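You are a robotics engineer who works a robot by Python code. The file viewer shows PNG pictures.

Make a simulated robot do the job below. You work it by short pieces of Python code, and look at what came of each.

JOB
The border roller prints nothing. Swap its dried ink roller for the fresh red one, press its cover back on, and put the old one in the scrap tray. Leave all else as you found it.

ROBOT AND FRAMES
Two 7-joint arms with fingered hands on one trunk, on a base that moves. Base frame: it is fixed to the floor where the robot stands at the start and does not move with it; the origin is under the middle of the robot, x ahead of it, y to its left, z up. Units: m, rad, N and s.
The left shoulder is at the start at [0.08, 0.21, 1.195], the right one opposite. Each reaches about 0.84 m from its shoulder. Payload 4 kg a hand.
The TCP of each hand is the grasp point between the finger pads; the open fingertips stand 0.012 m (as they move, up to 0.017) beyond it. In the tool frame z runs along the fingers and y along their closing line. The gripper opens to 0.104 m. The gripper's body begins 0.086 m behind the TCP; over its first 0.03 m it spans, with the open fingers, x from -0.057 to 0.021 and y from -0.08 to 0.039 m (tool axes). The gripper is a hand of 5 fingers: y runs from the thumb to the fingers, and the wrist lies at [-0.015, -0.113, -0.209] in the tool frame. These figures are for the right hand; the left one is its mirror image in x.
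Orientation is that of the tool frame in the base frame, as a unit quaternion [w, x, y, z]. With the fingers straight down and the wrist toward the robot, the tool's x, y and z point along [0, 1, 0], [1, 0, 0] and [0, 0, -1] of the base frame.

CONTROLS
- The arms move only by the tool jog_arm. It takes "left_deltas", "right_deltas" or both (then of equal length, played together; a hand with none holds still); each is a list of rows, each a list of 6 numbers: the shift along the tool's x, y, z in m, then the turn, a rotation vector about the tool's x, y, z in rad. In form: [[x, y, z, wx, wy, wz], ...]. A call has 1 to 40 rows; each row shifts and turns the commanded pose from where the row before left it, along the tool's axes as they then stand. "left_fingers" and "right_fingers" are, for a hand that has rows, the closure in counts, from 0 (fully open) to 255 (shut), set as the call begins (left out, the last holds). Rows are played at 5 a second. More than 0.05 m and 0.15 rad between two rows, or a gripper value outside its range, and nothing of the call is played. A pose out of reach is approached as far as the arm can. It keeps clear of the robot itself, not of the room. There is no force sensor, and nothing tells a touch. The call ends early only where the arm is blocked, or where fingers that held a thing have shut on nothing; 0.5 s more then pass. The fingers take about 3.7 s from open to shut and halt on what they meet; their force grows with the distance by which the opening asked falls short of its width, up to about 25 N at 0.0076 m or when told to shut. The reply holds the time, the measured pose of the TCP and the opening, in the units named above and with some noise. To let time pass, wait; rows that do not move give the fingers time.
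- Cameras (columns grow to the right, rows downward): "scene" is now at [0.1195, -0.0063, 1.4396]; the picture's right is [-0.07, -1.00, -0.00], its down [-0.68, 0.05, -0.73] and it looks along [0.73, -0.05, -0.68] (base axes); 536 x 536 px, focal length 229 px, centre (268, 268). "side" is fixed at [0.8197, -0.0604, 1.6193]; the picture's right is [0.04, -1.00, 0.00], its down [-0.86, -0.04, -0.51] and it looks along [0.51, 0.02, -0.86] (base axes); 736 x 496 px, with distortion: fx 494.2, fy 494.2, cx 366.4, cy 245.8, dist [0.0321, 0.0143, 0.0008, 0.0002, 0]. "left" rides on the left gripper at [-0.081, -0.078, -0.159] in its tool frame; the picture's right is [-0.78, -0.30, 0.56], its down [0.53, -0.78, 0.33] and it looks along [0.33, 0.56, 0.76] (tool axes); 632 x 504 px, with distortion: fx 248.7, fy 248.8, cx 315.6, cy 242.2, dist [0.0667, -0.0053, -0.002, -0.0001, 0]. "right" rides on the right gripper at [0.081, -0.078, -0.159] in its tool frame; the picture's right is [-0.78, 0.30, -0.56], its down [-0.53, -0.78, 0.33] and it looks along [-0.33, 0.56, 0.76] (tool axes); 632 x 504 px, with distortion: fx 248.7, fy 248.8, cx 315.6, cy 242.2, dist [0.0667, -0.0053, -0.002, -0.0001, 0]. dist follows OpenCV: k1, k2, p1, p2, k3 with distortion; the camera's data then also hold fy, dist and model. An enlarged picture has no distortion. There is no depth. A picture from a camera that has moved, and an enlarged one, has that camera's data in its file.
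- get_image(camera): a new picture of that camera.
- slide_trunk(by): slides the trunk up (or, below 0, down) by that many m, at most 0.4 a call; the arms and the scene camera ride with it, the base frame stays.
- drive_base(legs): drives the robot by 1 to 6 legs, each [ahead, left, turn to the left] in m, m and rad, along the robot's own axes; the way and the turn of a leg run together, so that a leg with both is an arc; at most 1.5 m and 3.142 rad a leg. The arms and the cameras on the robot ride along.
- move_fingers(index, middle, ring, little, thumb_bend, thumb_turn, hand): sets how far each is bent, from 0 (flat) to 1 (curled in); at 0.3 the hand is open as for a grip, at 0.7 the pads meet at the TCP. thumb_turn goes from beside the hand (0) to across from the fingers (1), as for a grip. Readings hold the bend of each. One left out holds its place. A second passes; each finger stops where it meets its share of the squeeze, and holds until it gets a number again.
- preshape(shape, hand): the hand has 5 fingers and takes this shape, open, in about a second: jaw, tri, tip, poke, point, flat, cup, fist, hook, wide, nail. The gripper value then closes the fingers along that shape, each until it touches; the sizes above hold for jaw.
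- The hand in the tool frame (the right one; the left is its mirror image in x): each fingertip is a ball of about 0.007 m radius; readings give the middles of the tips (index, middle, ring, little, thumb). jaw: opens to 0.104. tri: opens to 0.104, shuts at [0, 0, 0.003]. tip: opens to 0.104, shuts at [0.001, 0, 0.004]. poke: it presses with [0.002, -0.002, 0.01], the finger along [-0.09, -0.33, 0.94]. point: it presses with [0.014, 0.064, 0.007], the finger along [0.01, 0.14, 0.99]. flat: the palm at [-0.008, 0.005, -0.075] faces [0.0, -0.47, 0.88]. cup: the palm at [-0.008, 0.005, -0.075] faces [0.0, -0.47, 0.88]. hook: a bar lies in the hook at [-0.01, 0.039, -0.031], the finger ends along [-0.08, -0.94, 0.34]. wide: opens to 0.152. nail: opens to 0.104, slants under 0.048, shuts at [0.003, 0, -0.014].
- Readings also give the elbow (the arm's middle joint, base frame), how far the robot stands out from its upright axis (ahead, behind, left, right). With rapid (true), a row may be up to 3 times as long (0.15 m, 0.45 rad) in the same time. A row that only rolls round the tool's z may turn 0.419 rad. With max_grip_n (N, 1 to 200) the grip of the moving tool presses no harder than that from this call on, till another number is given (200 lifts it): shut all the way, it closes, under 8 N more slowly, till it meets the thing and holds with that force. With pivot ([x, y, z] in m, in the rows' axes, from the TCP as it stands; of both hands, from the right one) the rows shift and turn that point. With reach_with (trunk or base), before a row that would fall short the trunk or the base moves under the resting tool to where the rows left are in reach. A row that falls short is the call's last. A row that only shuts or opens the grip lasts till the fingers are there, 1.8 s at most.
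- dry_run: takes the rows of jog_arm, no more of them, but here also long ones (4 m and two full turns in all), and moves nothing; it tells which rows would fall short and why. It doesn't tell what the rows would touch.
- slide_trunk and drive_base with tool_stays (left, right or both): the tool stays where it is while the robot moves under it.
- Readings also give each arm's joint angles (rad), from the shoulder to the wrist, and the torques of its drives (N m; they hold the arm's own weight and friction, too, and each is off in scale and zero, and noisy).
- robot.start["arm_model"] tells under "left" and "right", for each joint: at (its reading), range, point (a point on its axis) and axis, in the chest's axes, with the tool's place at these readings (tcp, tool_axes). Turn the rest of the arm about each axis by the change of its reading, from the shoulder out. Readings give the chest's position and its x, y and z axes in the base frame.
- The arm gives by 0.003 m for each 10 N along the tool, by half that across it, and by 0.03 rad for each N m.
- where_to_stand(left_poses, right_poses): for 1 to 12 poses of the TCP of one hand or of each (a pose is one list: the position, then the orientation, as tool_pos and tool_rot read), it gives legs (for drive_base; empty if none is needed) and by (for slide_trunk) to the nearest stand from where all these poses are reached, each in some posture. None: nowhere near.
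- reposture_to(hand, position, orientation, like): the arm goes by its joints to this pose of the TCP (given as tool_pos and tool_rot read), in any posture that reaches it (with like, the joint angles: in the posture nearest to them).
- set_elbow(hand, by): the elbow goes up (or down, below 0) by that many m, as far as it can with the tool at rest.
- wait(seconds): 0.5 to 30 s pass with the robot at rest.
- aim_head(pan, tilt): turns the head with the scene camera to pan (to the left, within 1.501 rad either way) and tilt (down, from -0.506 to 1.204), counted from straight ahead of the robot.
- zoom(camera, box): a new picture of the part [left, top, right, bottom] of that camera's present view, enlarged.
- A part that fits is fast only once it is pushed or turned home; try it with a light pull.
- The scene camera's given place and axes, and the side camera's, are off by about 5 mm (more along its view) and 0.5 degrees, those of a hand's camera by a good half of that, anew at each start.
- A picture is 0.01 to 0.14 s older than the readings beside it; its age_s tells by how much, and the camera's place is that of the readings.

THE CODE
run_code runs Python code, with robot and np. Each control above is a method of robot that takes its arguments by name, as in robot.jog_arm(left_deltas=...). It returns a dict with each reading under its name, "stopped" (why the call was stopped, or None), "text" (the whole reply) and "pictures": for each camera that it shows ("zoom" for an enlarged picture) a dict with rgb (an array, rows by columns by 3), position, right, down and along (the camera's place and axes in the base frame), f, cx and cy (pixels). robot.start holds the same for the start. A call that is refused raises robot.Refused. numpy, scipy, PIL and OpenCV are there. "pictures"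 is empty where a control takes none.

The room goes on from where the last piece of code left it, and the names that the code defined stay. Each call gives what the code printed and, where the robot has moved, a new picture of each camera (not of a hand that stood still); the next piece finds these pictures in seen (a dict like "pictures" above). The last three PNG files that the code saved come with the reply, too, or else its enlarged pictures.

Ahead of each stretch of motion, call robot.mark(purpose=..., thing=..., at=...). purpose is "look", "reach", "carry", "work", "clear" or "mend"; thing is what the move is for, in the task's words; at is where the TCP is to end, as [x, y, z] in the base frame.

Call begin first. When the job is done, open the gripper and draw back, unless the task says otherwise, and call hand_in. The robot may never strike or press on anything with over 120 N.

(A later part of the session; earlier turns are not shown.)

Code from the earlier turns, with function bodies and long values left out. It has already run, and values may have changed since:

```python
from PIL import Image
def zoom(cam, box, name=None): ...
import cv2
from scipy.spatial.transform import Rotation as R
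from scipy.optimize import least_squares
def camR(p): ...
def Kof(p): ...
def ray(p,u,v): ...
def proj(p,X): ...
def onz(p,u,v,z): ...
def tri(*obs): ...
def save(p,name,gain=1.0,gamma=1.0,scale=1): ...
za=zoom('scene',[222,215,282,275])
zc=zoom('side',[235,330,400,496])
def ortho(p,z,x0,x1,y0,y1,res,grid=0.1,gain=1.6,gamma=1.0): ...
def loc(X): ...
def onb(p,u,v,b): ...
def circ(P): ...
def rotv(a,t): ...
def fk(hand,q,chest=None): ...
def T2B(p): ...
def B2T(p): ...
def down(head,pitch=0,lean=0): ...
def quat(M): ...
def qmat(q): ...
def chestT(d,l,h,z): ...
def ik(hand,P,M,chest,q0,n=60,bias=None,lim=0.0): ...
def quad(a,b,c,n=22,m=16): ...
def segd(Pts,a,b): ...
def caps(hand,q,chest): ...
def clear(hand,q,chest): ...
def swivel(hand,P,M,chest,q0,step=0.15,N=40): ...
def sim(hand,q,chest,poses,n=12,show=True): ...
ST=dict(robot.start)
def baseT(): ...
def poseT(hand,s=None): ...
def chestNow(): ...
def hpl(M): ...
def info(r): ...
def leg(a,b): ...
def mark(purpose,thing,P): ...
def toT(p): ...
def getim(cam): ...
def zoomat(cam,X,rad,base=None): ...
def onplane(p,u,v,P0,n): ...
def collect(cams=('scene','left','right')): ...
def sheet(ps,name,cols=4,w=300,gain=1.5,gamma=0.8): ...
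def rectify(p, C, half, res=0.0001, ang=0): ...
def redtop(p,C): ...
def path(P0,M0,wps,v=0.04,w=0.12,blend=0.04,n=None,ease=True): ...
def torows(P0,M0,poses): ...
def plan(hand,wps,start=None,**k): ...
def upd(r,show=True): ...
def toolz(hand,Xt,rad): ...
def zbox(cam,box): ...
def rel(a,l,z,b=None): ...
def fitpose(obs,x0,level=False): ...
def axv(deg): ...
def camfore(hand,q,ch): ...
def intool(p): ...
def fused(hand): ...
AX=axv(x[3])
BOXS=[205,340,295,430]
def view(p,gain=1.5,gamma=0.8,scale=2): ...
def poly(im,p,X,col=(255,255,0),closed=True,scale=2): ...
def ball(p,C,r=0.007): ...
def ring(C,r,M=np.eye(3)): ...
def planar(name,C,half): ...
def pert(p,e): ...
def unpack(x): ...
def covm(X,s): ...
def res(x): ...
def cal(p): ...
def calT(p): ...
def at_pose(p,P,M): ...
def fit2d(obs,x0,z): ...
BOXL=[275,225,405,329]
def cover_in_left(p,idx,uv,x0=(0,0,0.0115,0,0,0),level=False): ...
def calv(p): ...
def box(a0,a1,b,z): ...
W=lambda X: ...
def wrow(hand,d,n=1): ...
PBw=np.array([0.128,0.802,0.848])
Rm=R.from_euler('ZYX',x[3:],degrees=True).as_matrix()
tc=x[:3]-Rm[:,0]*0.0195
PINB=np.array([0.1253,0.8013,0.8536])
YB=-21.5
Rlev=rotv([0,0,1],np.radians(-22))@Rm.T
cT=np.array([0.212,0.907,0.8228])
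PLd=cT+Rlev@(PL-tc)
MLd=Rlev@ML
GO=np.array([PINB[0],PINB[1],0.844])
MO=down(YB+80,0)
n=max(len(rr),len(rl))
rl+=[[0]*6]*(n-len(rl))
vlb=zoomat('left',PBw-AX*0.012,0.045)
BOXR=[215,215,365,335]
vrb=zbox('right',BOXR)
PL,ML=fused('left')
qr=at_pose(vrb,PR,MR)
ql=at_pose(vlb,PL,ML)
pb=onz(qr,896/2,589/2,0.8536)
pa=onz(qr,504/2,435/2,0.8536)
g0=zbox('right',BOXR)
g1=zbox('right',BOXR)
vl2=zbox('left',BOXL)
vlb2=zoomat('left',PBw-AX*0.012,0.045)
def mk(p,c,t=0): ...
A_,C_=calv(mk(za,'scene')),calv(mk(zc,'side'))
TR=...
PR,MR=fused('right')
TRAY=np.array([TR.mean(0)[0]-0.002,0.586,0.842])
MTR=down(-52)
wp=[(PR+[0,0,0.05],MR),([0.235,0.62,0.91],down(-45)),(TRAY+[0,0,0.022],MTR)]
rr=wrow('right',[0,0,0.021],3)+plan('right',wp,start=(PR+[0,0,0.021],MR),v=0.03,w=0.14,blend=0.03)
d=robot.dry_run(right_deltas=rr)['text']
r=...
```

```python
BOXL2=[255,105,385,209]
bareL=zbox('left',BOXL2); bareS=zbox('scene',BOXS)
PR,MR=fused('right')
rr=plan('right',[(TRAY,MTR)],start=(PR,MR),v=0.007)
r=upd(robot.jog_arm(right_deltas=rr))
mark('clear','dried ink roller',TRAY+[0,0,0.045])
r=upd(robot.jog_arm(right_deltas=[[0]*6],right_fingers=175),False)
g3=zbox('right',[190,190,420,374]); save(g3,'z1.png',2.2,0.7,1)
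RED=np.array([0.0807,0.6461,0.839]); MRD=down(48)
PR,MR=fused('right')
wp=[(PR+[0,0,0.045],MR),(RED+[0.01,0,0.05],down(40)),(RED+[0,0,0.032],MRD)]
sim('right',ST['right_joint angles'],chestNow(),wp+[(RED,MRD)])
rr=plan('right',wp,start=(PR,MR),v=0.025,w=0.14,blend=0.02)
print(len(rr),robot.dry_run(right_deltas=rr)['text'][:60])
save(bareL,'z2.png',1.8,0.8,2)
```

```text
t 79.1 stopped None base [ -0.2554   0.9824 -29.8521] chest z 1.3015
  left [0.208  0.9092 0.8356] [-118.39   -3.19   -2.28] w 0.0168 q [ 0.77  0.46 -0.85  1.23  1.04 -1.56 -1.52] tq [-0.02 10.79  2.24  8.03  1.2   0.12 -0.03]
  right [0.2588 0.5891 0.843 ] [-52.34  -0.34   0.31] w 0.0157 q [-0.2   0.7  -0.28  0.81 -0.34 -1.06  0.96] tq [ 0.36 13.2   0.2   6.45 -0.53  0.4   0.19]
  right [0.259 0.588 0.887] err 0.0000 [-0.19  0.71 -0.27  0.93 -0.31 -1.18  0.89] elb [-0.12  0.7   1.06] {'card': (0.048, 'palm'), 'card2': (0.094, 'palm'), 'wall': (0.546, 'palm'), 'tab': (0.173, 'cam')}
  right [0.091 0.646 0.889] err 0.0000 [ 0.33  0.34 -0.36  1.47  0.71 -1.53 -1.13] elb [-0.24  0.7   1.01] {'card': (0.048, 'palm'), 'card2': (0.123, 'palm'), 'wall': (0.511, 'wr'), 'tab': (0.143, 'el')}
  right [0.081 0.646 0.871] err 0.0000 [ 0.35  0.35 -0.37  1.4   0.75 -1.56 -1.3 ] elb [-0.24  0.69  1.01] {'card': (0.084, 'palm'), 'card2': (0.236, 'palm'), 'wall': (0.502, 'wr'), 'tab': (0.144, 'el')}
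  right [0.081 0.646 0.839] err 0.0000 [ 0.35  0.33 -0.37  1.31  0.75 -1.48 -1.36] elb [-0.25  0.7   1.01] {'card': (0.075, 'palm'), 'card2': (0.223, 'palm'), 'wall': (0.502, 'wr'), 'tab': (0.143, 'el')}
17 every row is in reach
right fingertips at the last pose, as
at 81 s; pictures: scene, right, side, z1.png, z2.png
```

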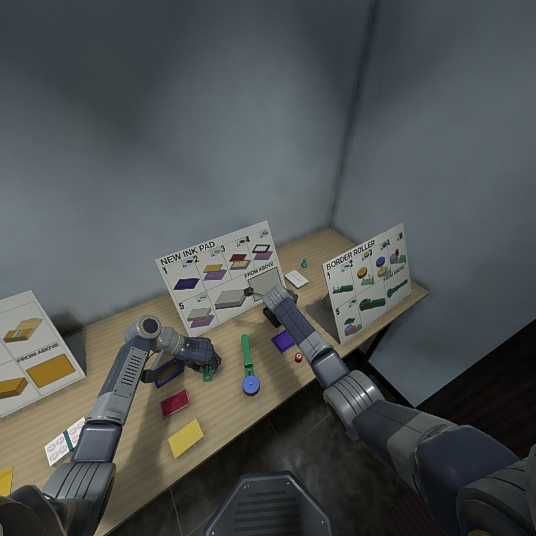

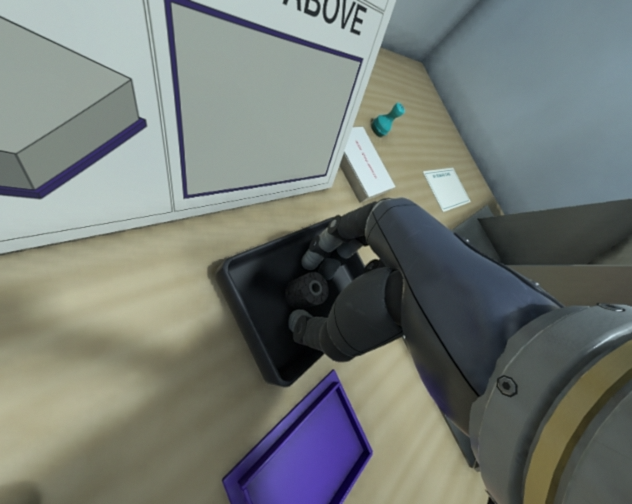

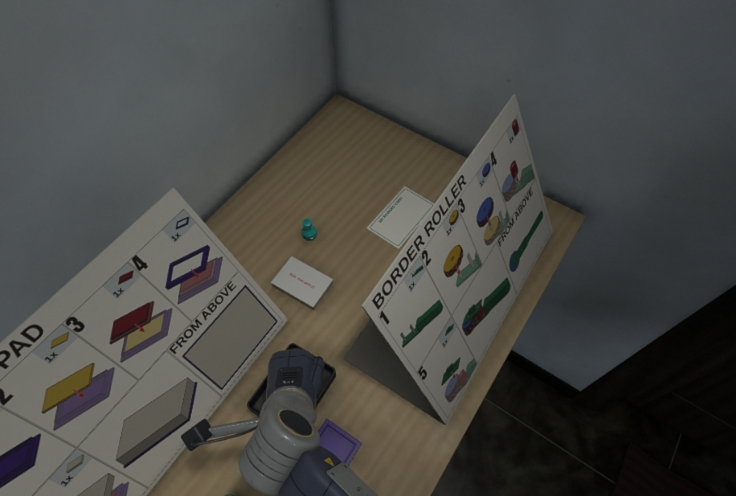

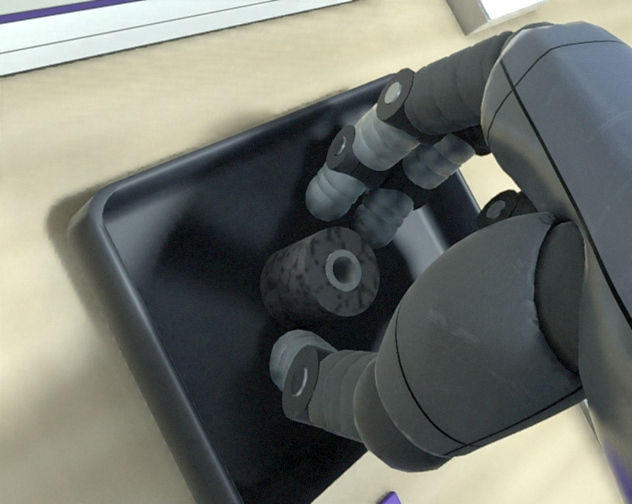

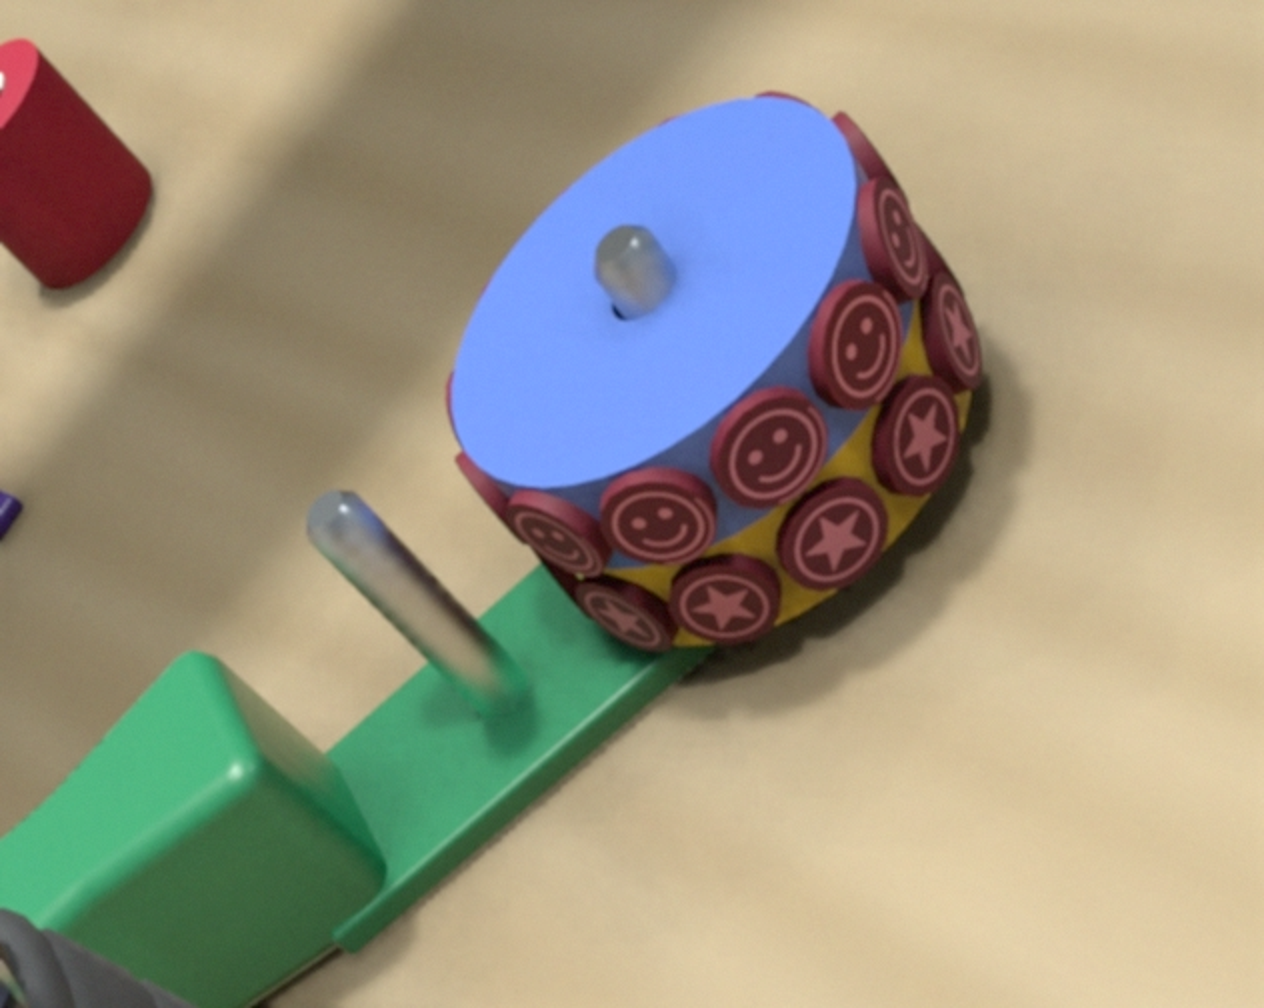

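```python
wp=[(PR+[0,0,0.045],MR),([0.18,0.645,0.892],down(-8)),(RED+[0.01,0,0.05],down(40)),(RED+[0,0,0.030],MRD)]
rr=plan('right',wp,start=(PR,MR),v=0.025,w=0.14,blend=0.02)
mark('reach','fresh red ink roller',RED)
r=upd(robot.jog_arm(right_deltas=rr,right_fingers=160)); print(r['right_fingertips'])
PR,MR=fused('right'); g=zbox('right',BOXR); X,s=redtop(at_pose(g,PR,MR),[0.0807,0.6461,0.8441]); print(X,s,PR)
save(g,'z1.png',1.5,0.8,1.5); save(zoomat('side',TRAY,0.07),'z2.png',2,0.7)
```

```text
t 84.5 stopped None base [ -0.2554   0.9824 -29.8521] chest z 1.2994
  left [0.2079 0.909  0.8356] [-118.39   -3.22   -2.17] w 0.0168 q [ 0.77  0.46 -0.85  1.23  1.04 -1.56 -1.52] tq [-0.14 11.    2.05  7.69  1.2  -0.04 -0.01]
  right [0.0783 0.6475 0.8726] [48.41  0.    0.  ] w 0.0397 q [ 0.33  0.34 -0.33  1.42  0.74 -1.58 -1.3 ] tq [0.07 7.72 0.76 7.1  0.79 0.14 0.21]
[[0.009, 0.0256, 0.0032], [-0.0082, 0.0258, 0.0043], [-0.0247, -0.0069, -0.0551], [-0.0368, -0.0081, -0.062], [-0.0005, -0.0272, 0.0024]]
[0.0815 0.6451 0.8441] 0.9816740155220032 [0.0787 0.6474 0.8725]
at 85 s; pictures: scene, right, side, z1.png, z2.png
```

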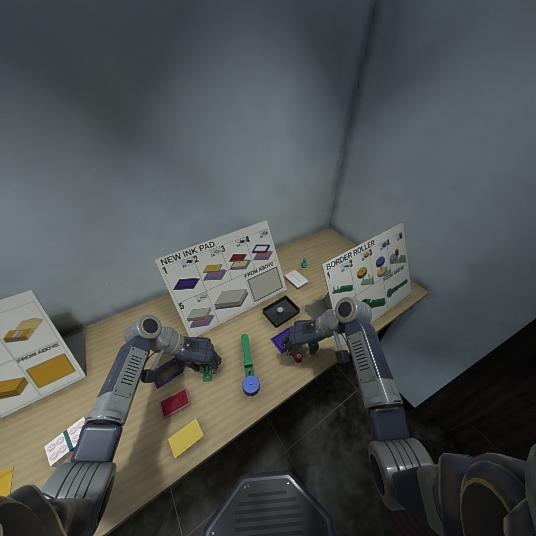

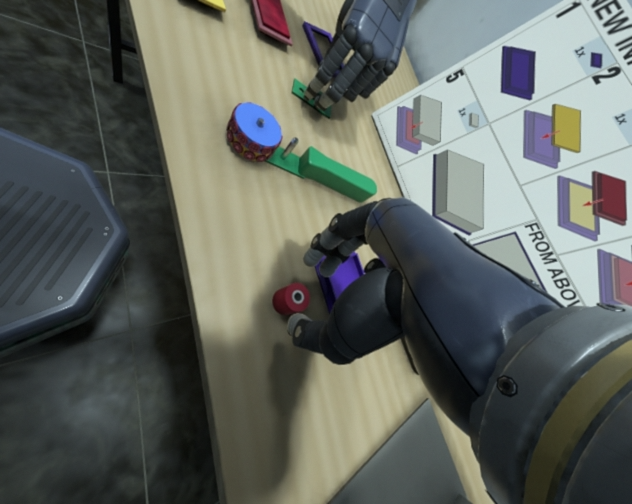

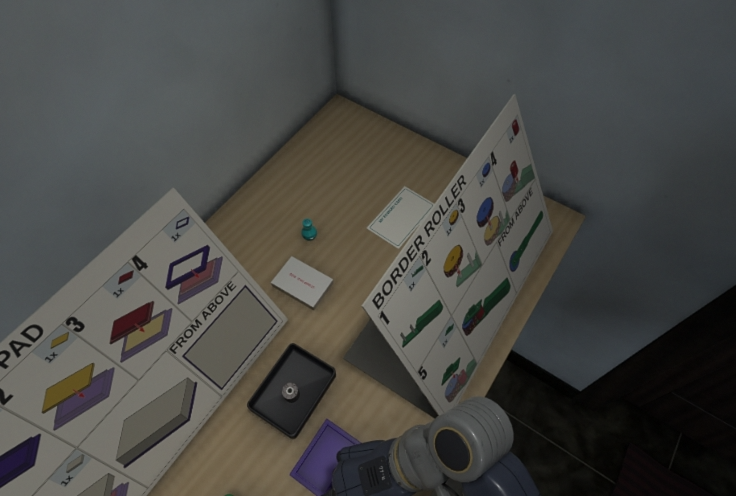

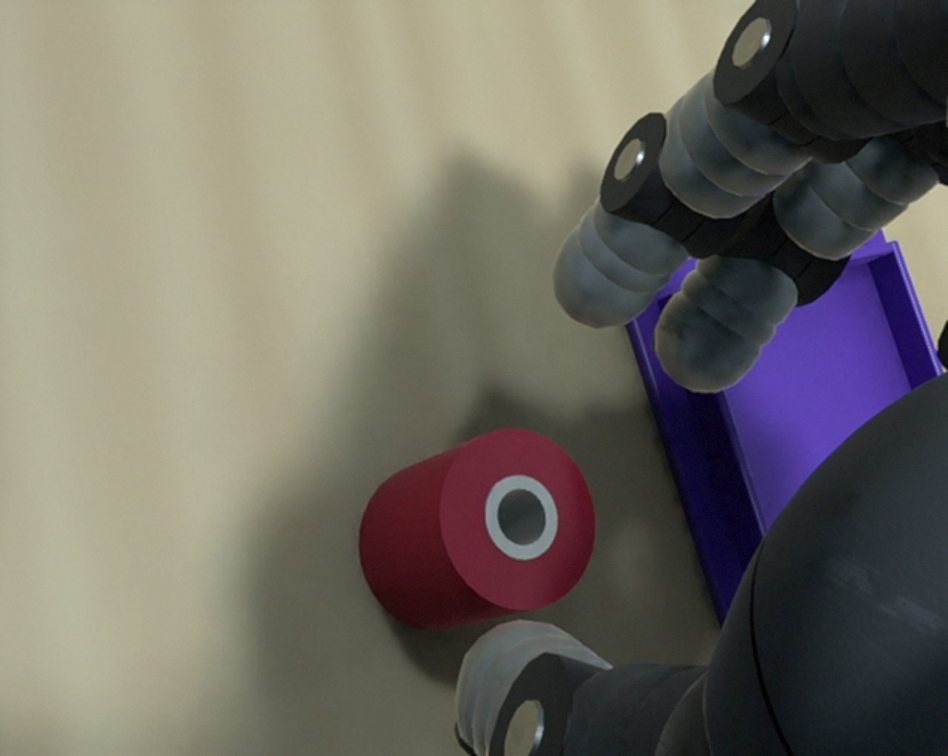

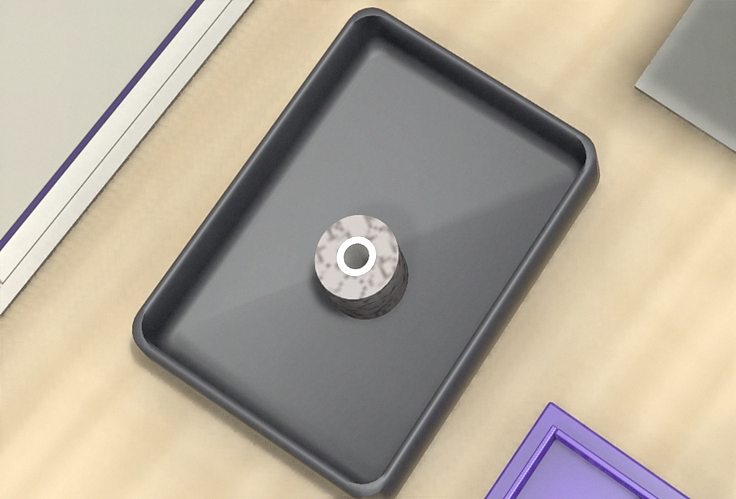

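```python
RED=np.array([0.0812,0.6455,0.8395])
r=upd(robot.jog_arm(right_deltas=plan('right',[(RED,MRD)],start=(PR,MR),v=0.011)))
PR,MR=fused('right'); g=zbox('right',BOXR); X,s=redtop(at_pose(g,PR,MR),[0.0807,0.6461,0.8441]); d=MR.T@(X-PR); print(X,s,PR,d)
if np.hypot(d[0],d[1])<0.004:
    first=[float(d[0]),float(d[1]),0,0,0,0] if np.hypot(d[0],d[1])>0.0015 else [0]*6
    r=upd(robot.jog_arm(right_deltas=[first]+[[0]*6]*5,right_fingers=255,max_grip_n=10)); print(r['right_fingertips'])
    g4=zbox('right',BOXR); REDGRIP=fused('right'); print(REDGRIP[0]); save(np.hstack([g['rgb'],g4['rgb']]),'z1.png',1.7,0.8)
    save(zoomat('left',RED,0.035),'z2.png',1.8,0.8,1.5)
gred0=g
```

```text
t 86.0 stopped None base [ -0.2554   0.9824 -29.8521] chest z 1.2994
  left [0.2079 0.909  0.8356] [-118.39   -3.22   -2.17] w 0.0168 q [ 0.77  0.46 -0.85  1.23  1.04 -1.56 -1.52] tq [-0.16 10.78  2.14  8.12  1.18 -0.05 -0.02]
  right [0.0819 0.6454 0.8364] [47.83  0.1   0.13] w 0.0397 q [ 0.32  0.33 -0.33  1.32  0.74 -1.49 -1.36] tq [0.57 7.42 0.85 6.77 0.76 0.09 0.12]
[0.0802 0.6448 0.8441] 0.8899711966514587 [0.0817 0.6456 0.8371] [ 0.0006 -0.0016 -0.007 ]
t 87.7 stopped None base [ -0.2554   0.9824 -29.8521] chest z 1.2994
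  left [0.2078 0.909  0.8356] [-118.39   -3.22   -2.17] w 0.0168 q [ 0.77  0.46 -0.85  1.23  1.04 -1.56 -1.52] tq [-0.13 10.95  1.87  7.84  1.14 -0.01 -0.07]
  right [0.0808 0.645  0.8362] [47.83  0.11  0.02] w 0.0168 q [ 0.32  0.33 -0.33  1.32  0.74 -1.49 -1.36] tq [0.07 7.36 0.42 6.49 0.88 0.05 0.14]
[[0.0086, 0.0114, 0.0044], [-0.009, 0.0148, 0.0042], [-0.0247, -0.0068, -0.0579], [-0.0361, -0.0074, -0.0642], [0.0005, -0.0181, 0.0027]]
[0.0809 0.645  0.8372]
at 88 s; pictures: scene, right, side, z1.png, z2.png
```

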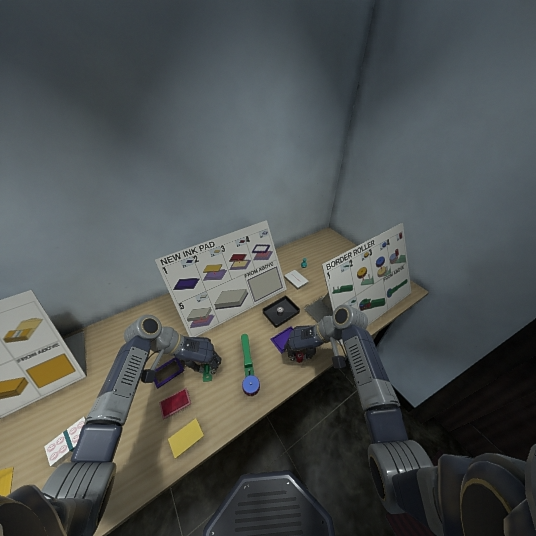

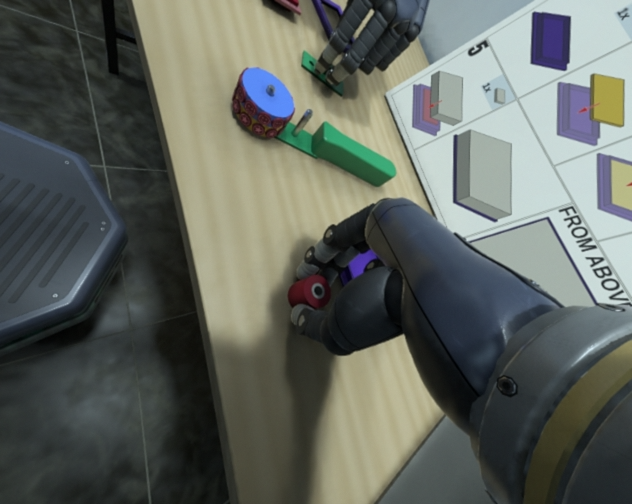

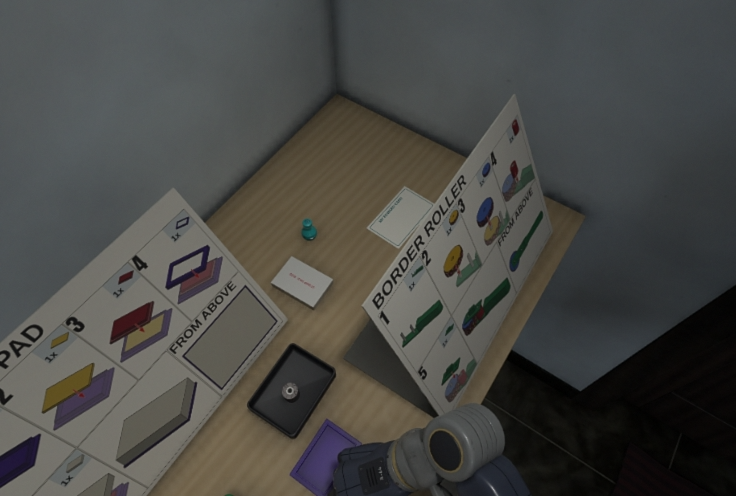

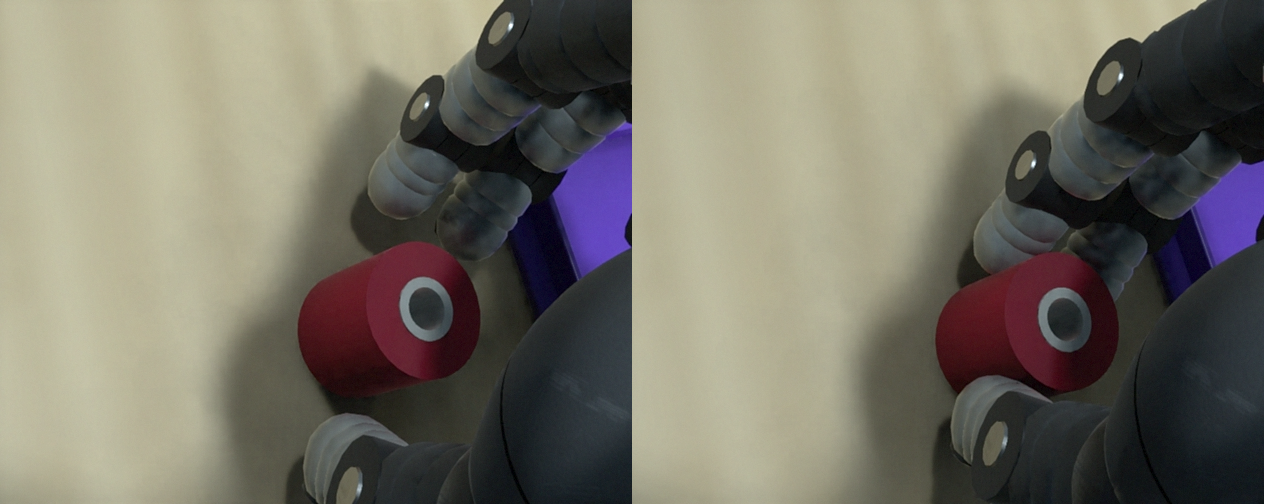

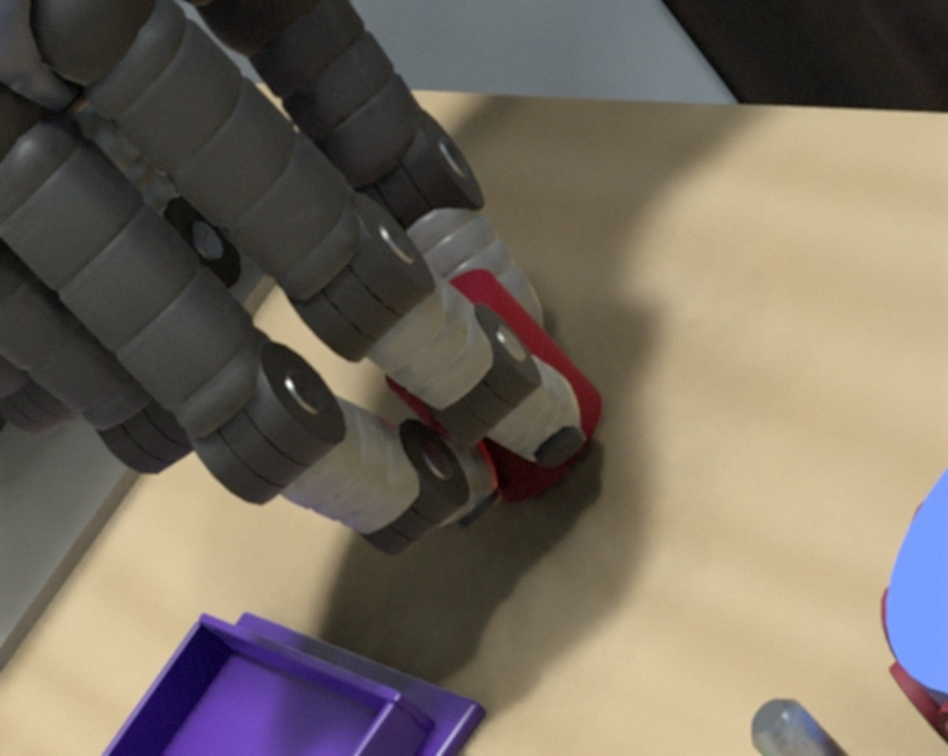

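```python
PR,MR=fused('right'); MO=down(57)
PINB=np.array([0.1257,0.8012,0.8536])
HOV=PINB-MO@np.array([-0.0013,-0.002,0]); HOV[2]=0.900
mark('carry','fresh red ink roller',[HOV[0],HOV[1],0.841])
r=upd(robot.jog_arm(right_deltas=plan('right',[(PR+[0.003,0.01,0.06],down(50)),(HOV+[0,0,0.004],MO),(HOV,MO)],start=(PR,MR),v=0.025,blend=0.04))); print(r['right_fingertips'])
BOXR2=[225,235,345,331]
g5=zbox('right',BOXR2); save(g5,'z1.png',1.7,0.8,2)
BOXL3=[215,85,385,221]
l5=zbox('left',BOXL3); save(l5,'z2.png',1.8,0.8,2)
s5=zbox('scene',[222,340,282,400]); save(s5,'z3.png',1.6,0.8,2)
```

```text
t 90.3 stopped None base [ -0.2554   0.9824 -29.8521] chest z 1.2995
  left [0.208  0.9092 0.8356] [-118.53   -3.25   -2.05] w 0.0168 q [ 0.77  0.46 -0.85  1.23  1.04 -1.56 -1.52] tq [-0.14 10.67  1.98  7.99  1.13  0.   -0.06]
  right [0.1277 0.805  0.9012] [57.15 -0.05  0.22] w 0.0155 q [ 0.02  0.4  -0.51  1.47  0.74 -1.46 -0.98] tq [0.33 8.18 1.18 6.49 0.78 0.44 0.14]
[[0.0086, 0.0114, 0.0044], [-0.0089, 0.0132, 0.0044], [-0.0247, -0.0044, -0.065], [-0.0367, -0.006, -0.0696], [0.0005, -0.0181, 0.0027]]
at 90 s; pictures: scene, right, side, z1.png, z2.png, z3.png
```

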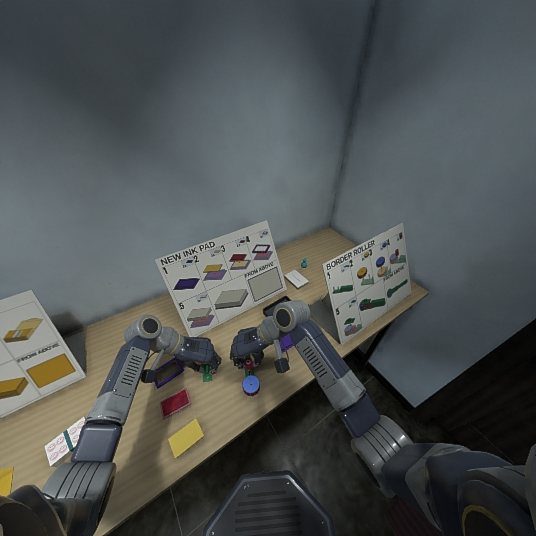

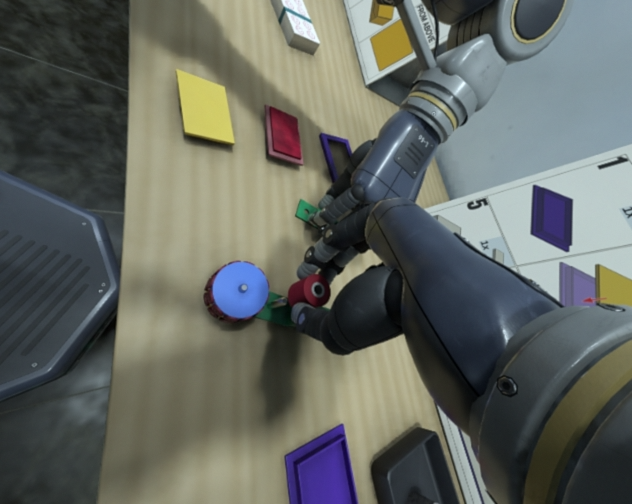

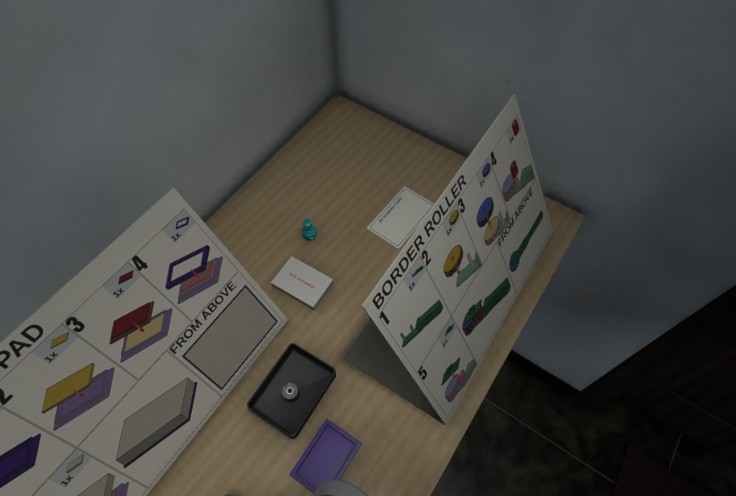

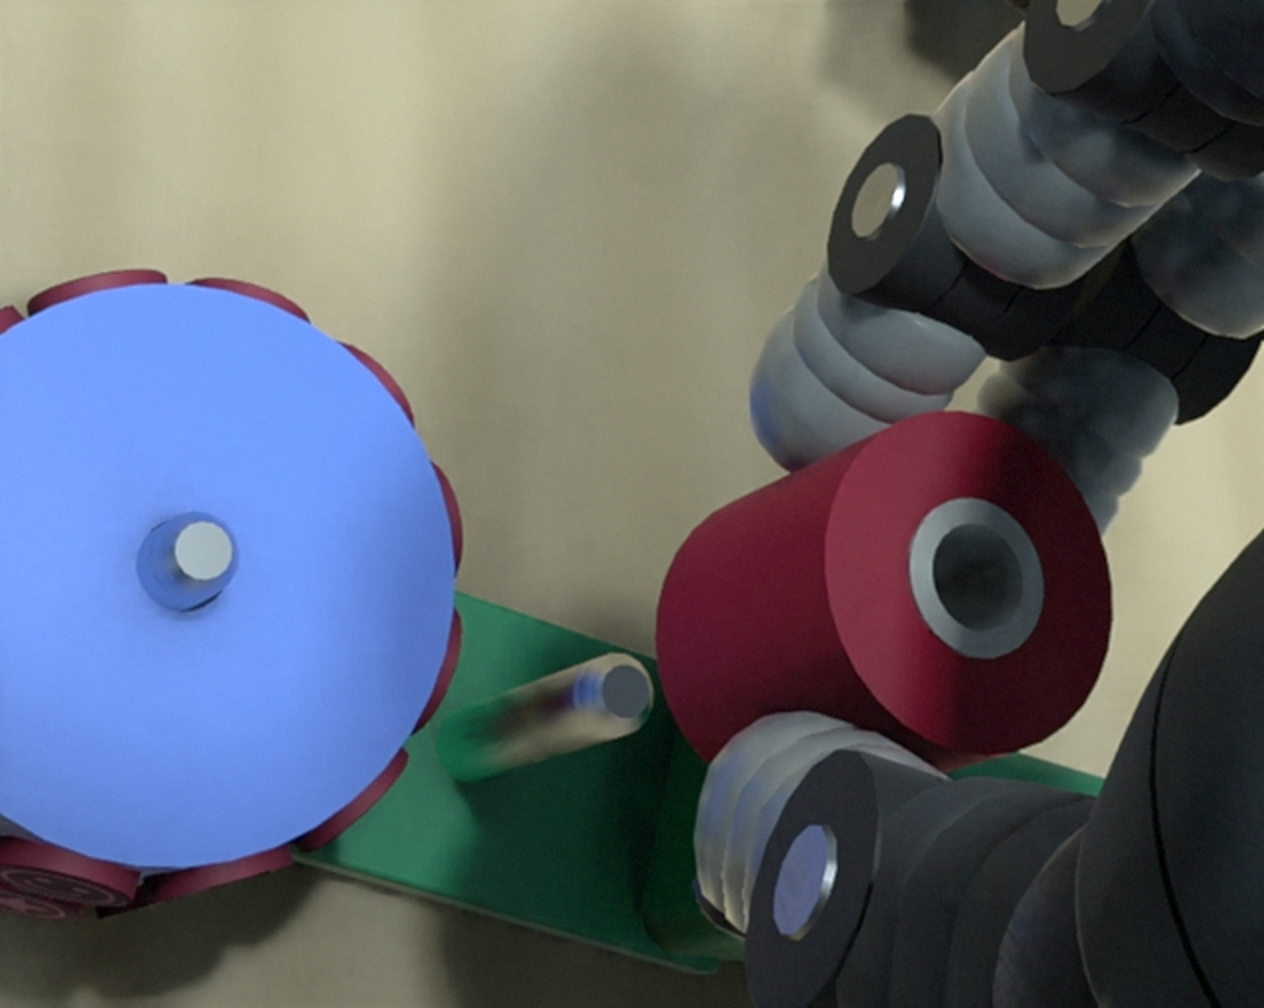

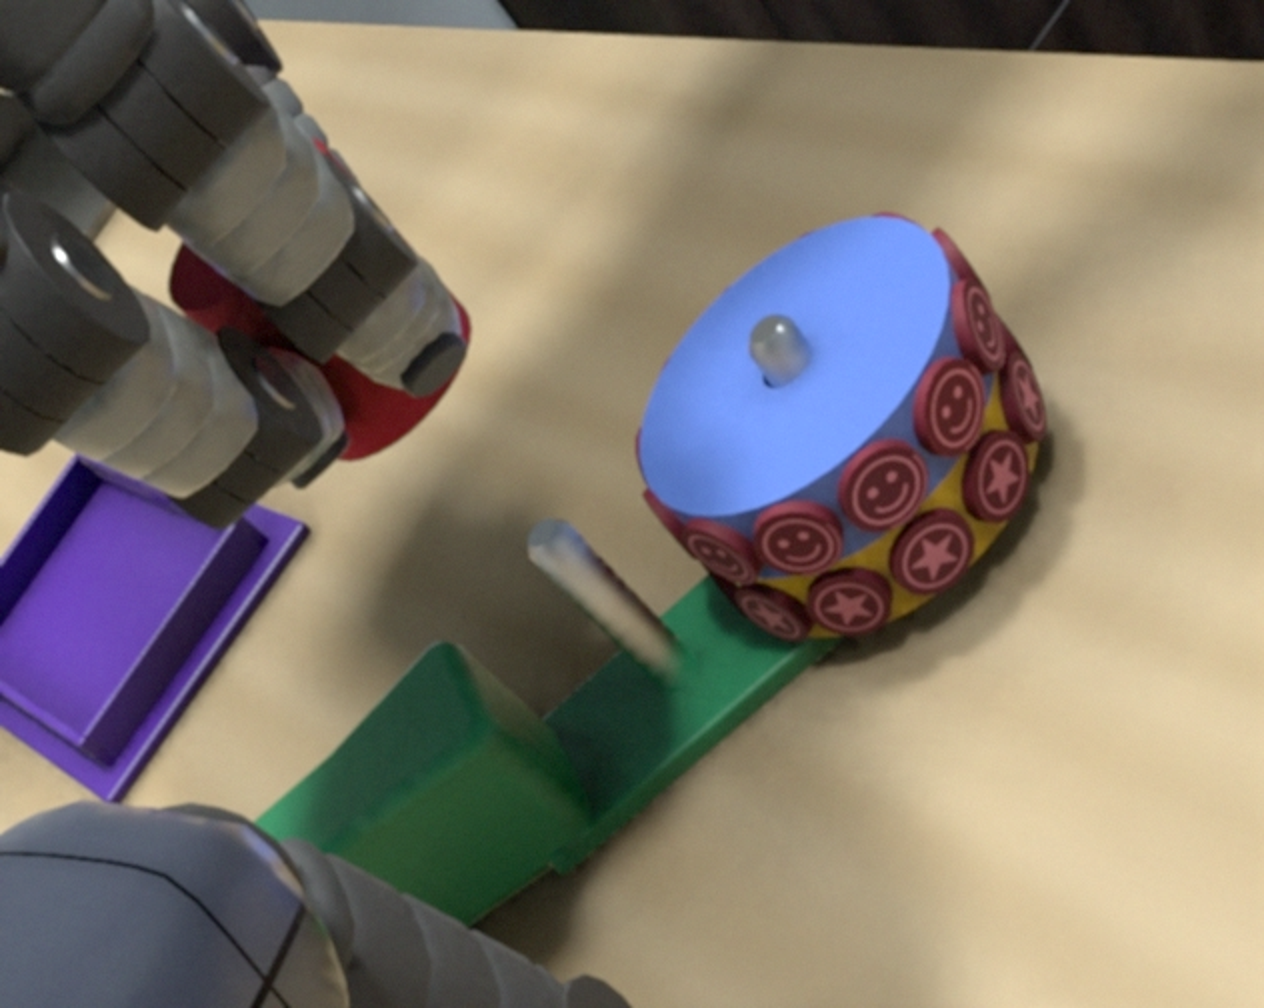

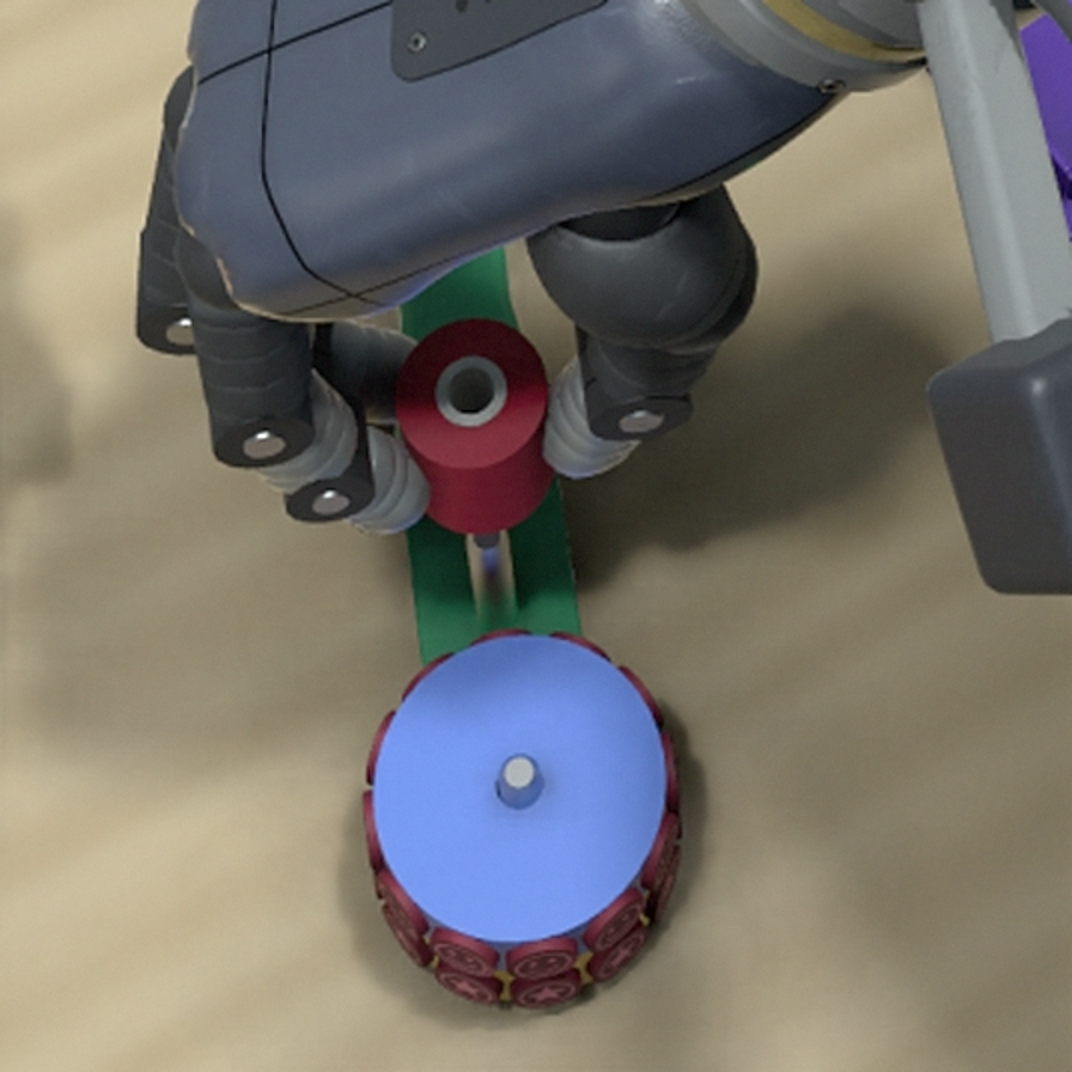

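```python
from scipy.spatial import ConvexHull
def redmask(p):
    g=cv2.GaussianBlur(p['rgb'].astype(np.float32),(0,0),0.8); return (g[...,0]-1.0*g[...,1]-0.0)/(g[...,0]+g[...,1]+6)
def sample(img,uv):
    return cv2.remap(img.astype(np.float32),uv[...,0].astype(np.float32),uv[...,1].astype(np.float32),cv2.INTER_LINEAR)
def tiltM(a,b): return R.from_rotvec(np.radians([a,b,0])).as_matrix()
def cylhull(p,x,r=0.012,h=0.025):
    M=tiltM(x[3],x[4]); t=np.linspace(0,2*np.pi,96,endpoint=False)[:,None]; c=r*(np.cos(t)*M[:,0]+np.sin(t)*M[:,1])
    uv=proj(p,np.vstack([x[:3]+c,x[:3]+c+h*M[:,2]])); return ConvexHull(uv),uv
def ringhull(p,x,r=0.0057,h=0.0253):
    M=tiltM(x[3],x[4]); uv=proj(p,ring(x[:3]+h*M[:,2],r,M)[:-1]); return ConvexHull(uv),uv
def hullpts(H,uv,step=4):
    v=uv[H.vertices]; v=np.vstack([v,v[:1]]); L=np.r_[0,np.cumsum(np.linalg.norm(np.diff(v,axis=0),axis=1))]; s=np.arange(0,L[-1],step)
    P=np.c_[np.interp(s,L,v[:,0]),np.interp(s,L,v[:,1])]; k=(P@H.equations[:,:2].T+H.equations[:,2]).argmax(1); return P,H.equations[k,:2]
def sd(H,P): return (P@H.equations[:,:2].T+H.equations[:,2]).max(1)
def edges(p,P,N,w,kind):
    s=np.arange(-w,w+0.01,0.25); uv=P[:,None]+s[None,:,None]*N[:,None]; g=cv2.GaussianBlur(p['rgb'].astype(np.float32),(0,0),0.7)
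    f={'red':g[...,0]-g[...,1],'white':g[...,1]-g[...,0],'green':g[...,1]-g[...,0],'blue':g[...,2]-g[...,0]}[kind]
    v=sample(f,uv); dv=v[:,:-8]-v[:,8:]; k=dv.argmax(1); st=dv.max(1); ok=(st>4)&(k>0)&(k<dv.shape[1]-1)
    return (P+s[k+4][:,None]*N)[ok]
def fitcyl(ps,x0,dims=(0.012,0.025,0.0057,0.0253),free=None,ringcams=('right','scene'),wts=None):
    y=np.r_[x0,dims]; free=list(range(5)) if free is None else free; sc=np.array([1e-3]*3+[1,1]+[1e-3]*4)
    for w in (14,7,4,3):
        data=[]
        for p in ps:
            data.append((p,0,edges(p,*hullpts(*cylhull(p,y,y[5],y[6])),w,'red')))
            if p['cam'] in ringcams: data.append((p,1,edges(p,*hullpts(*ringhull(p,y,y[7],y[8]),2),min(w,8),'white')))
        def f(z):
            yy=y.copy(); yy[free]=z
            return np.concatenate([sd((cylhull(p,yy,yy[5],yy[6]) if k==0 else ringhull(p,yy,yy[7],yy[8]))[0],P) for p,k,P in data if len(P)])
        s=least_squares(f,y[free],x_scale=sc[free],loss='cauchy',f_scale=w/6.,diff_step=None); y[free]=s.x
    return y,float(np.median(np.abs(s.fun))),[len(d[2]) for d in data]
def shiftcam(p,Xs,uvs):
    q=dict(p); d=[]
    for X,(u,v) in zip(Xs,uvs):
        o,w=ray(p,u,v); e=X-o; d.append(e-w*(e@w))
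    q['position']=p['position']+np.mean(d,0); return q,np.mean(d,0)
# sizes, from the picture of it standing on the table
q0=at_pose(gred0,np.array([0.0817,0.6456,0.8371]),down(47.83,0.1,0.13))
y0,e,n=fitcyl([q0],[0.0802,0.6448,0.8188,0,0],free=[0,1,5,6,7,8]); print(y0*[1,1,1,1,1,1e3,1e3,1e3,1e3],e,n); DIMS=y0[5:]
PR,MR=fused('right'); PL,ML=fused('left')
qr=at_pose(g5,PR,MR); ql=at_pose(l5,PL,ML); qs=cal(s5)
uvR=np.array([(203.5,550),(625,691)])/2-0.25; uvL=np.array([(767,329),(545,534)])/2-0.25; uvS=np.array([(519,772),(487,534)])/2-0.25
PINS=[tri((qr,*uvR[i]),(ql,*uvL[i])) for i in (0,1)]; print(PINS); PINS=np.array([p[0] for p in PINS]); print(np.linalg.norm(PINS[0]-PINS[1]))
qr,_=shiftcam(qr,PINS,uvR); ql,_=shiftcam(ql,PINS,uvL); qs,d=shiftcam(qs,PINS[:1],uvS[:1]); print(d,proj(qs,PINS[1])*2)
x0=np.r_[PR+MR@[-0.0013,-0.002,0.018],0,0]
for ps in ([qr],[qr,qs],[qr,ql,qs]):
    y,e,n=fitcyl(ps,x0,DIMS); x0=y[:5]; print(y[:5],e,n,(y[:3]-PINS[1])*1000)
ims=[]
for q in (qr,ql):
    im=view(q,1.7,scale=1); M=tiltM(y[3],y[4]); poly(im,q,ring(y[:3],DIMS[0],M),scale=1); poly(im,q,ring(y[:3]+M[:,2]*DIMS[1],DIMS[0],M),scale=1)
    for X in PINS: poly(im,q,ring(X,0.0022),scale=1)
    ims.append(im)
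Image.fromarray(np.hstack(ims)).save('z1.png')
```

```text
[ 0.0801  0.6448  0.8188  0.      0.     12.1546 24.9516  5.7228 25.4174] 0.21739550466611846 [128, 94]
[(array([0.0908, 0.8179, 0.8549]), [0.0005, 0.0005]), (array([0.1264, 0.803 , 0.8547]), [0.0006, 0.0006])]
0.038638778510522706
[0.0003 0.0003 0.0001] [[486.9288 536.201 ]]
[ 0.1265  0.802   0.883  -1.1592 -0.2182] 0.26813610180445835 [138, 117] [ 0.0803 -1.0113 28.2299]
[ 0.1265  0.802   0.883  -1.1969 -0.2395] 0.2752860575707814 [138, 117, 60, 56] [ 0.075  -1.0046 28.2201]
[ 0.1264  0.802   0.883  -1.1879 -0.2921] 0.3419894157906924 [137, 117, 18, 59, 56] [ 0.0472 -1.0138 28.2942]
at 90 s; pictures: z1.png
```

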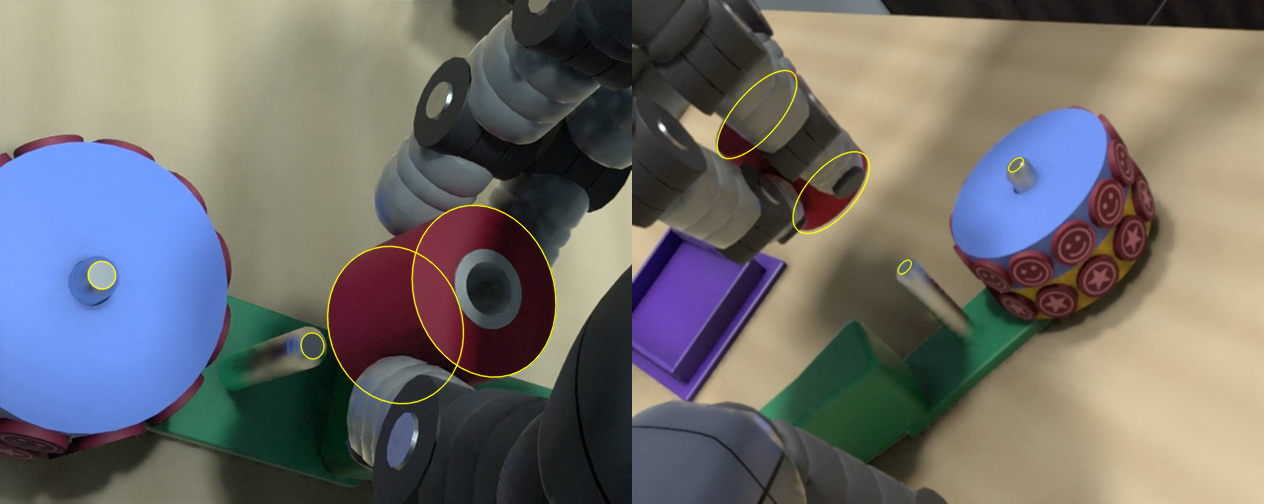

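```python
DIMS=DIMS*(12.05/12.1546)
Rc=tiltM(1.2,0.25); tgt=y[:3]+[0.0004,0.001,-0.0255]+Rc@(PR-y[:3])
r=upd(robot.jog_arm(right_deltas=plan('right',[(tgt,Rc@MR)],start=(PR,MR),v=0.008)))
def pintop(p,X,rad=0.0022):
    X=np.array(X,float)
    im,back=rectify(p,X,0.007,0.00005); g=cv2.GaussianBlur(im.astype(np.float32),(0,0),2); gx=cv2.Sobel(g,cv2.CV_32F,1,0); gy=cv2.Sobel(g,cv2.CV_32F,0,1)
    n=im.shape[0]; rr=rad/0.00005; m=80; acc=np.zeros((2*m+1,2*m+1))
    for t in np.linspace(0,2*np.pi,72,endpoint=False):
        du,dv=int(round(rr*np.cos(t))),int(round(rr*np.sin(t))); sl=(slice(n//2-m+dv,n//2+m+1+dv),slice(n//2-m+du,n//2+m+1+du))
        acc+=np.sqrt(np.linalg.norm(gx[sl]*np.cos(t)+gy[sl]*np.sin(t),axis=-1))
    v,u=np.unravel_index(acc.argmax(),acc.shape); return proj(p,back(n//2-m+u,n//2-m+v))[0]
def measure_red(show=True):
    PR,MR=fused('right'); g=zbox('right',BOXR2); l=zbox('left',BOXL3); s=zbox('scene',[222,340,282,400])
    qs_=[at_pose(g,PR,MR),at_pose(l,*fused('left')),cal(s)]; out=[]
    for q in qs_:
        q2,d=shiftcam(q,PINS[:1],[pintop(q,PINS[0])]); out.append(q2); print('  cam shift',d*1000)
    x0=np.r_[PR+MR@[-0.0013,-0.003,0.018],0,0]
    for ps in (out[:1],out):
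        y,e,n=fitcyl(ps,x0,DIMS); x0=y[:5]; print(y[3:5],round(e,2),n,'offset mm',(y[:3]-PINS[1])*1000)
    for i,q in enumerate(out):
        im=view(q,1.7); M=tiltM(y[3],y[4]); poly(im,q,ring(y[:3],DIMS[0],M)); poly(im,q,ring(y[:3]+M[:,2]*DIMS[1],DIMS[0],M)); poly(im,q,ring(y[:3],0.0038,M))
        for X in PINS: poly(im,q,ring(X,0.0022),(0,255,255))
        Image.fromarray(im).save('z%d.png'%(i+1))
    return y
y=measure_red()
```

```text
t 91.7 stopped None base [ -0.2554   0.9824 -29.8521] chest z 1.2995
  left [0.208  0.9092 0.8356] [-118.53   -3.25   -2.05] w 0.0168 q [ 0.77  0.46 -0.85  1.23  1.04 -1.56 -1.52] tq [-0.03 10.44  1.79  7.97  1.21 -0.04 -0.02]
  right [0.1268 0.805  0.8734] [57.15 -1.12  0.8 ] w 0.0155 q [ 0.02  0.37 -0.5   1.4   0.76 -1.39 -1.04] tq [-0.27  8.01  0.6   6.61  0.81  0.38  0.16]
  cam shift [-0.0428  0.0038 -0.0172]
  cam shift [ 0.2629 -0.0819 -0.0553]
  cam shift [0.2675 0.0137 0.0922]
[ 0.1092 -0.3166] 0.24 [138, 117] offset mm [-1.1247 -0.9749  2.4548]
[ 0.1145 -0.0636] 0.27 [137, 117, 26, 58, 55] offset mm [-0.7263 -0.8594  1.7954]
at 92 s; pictures: scene, right, side, z1.png, z2.png, z3.png
```

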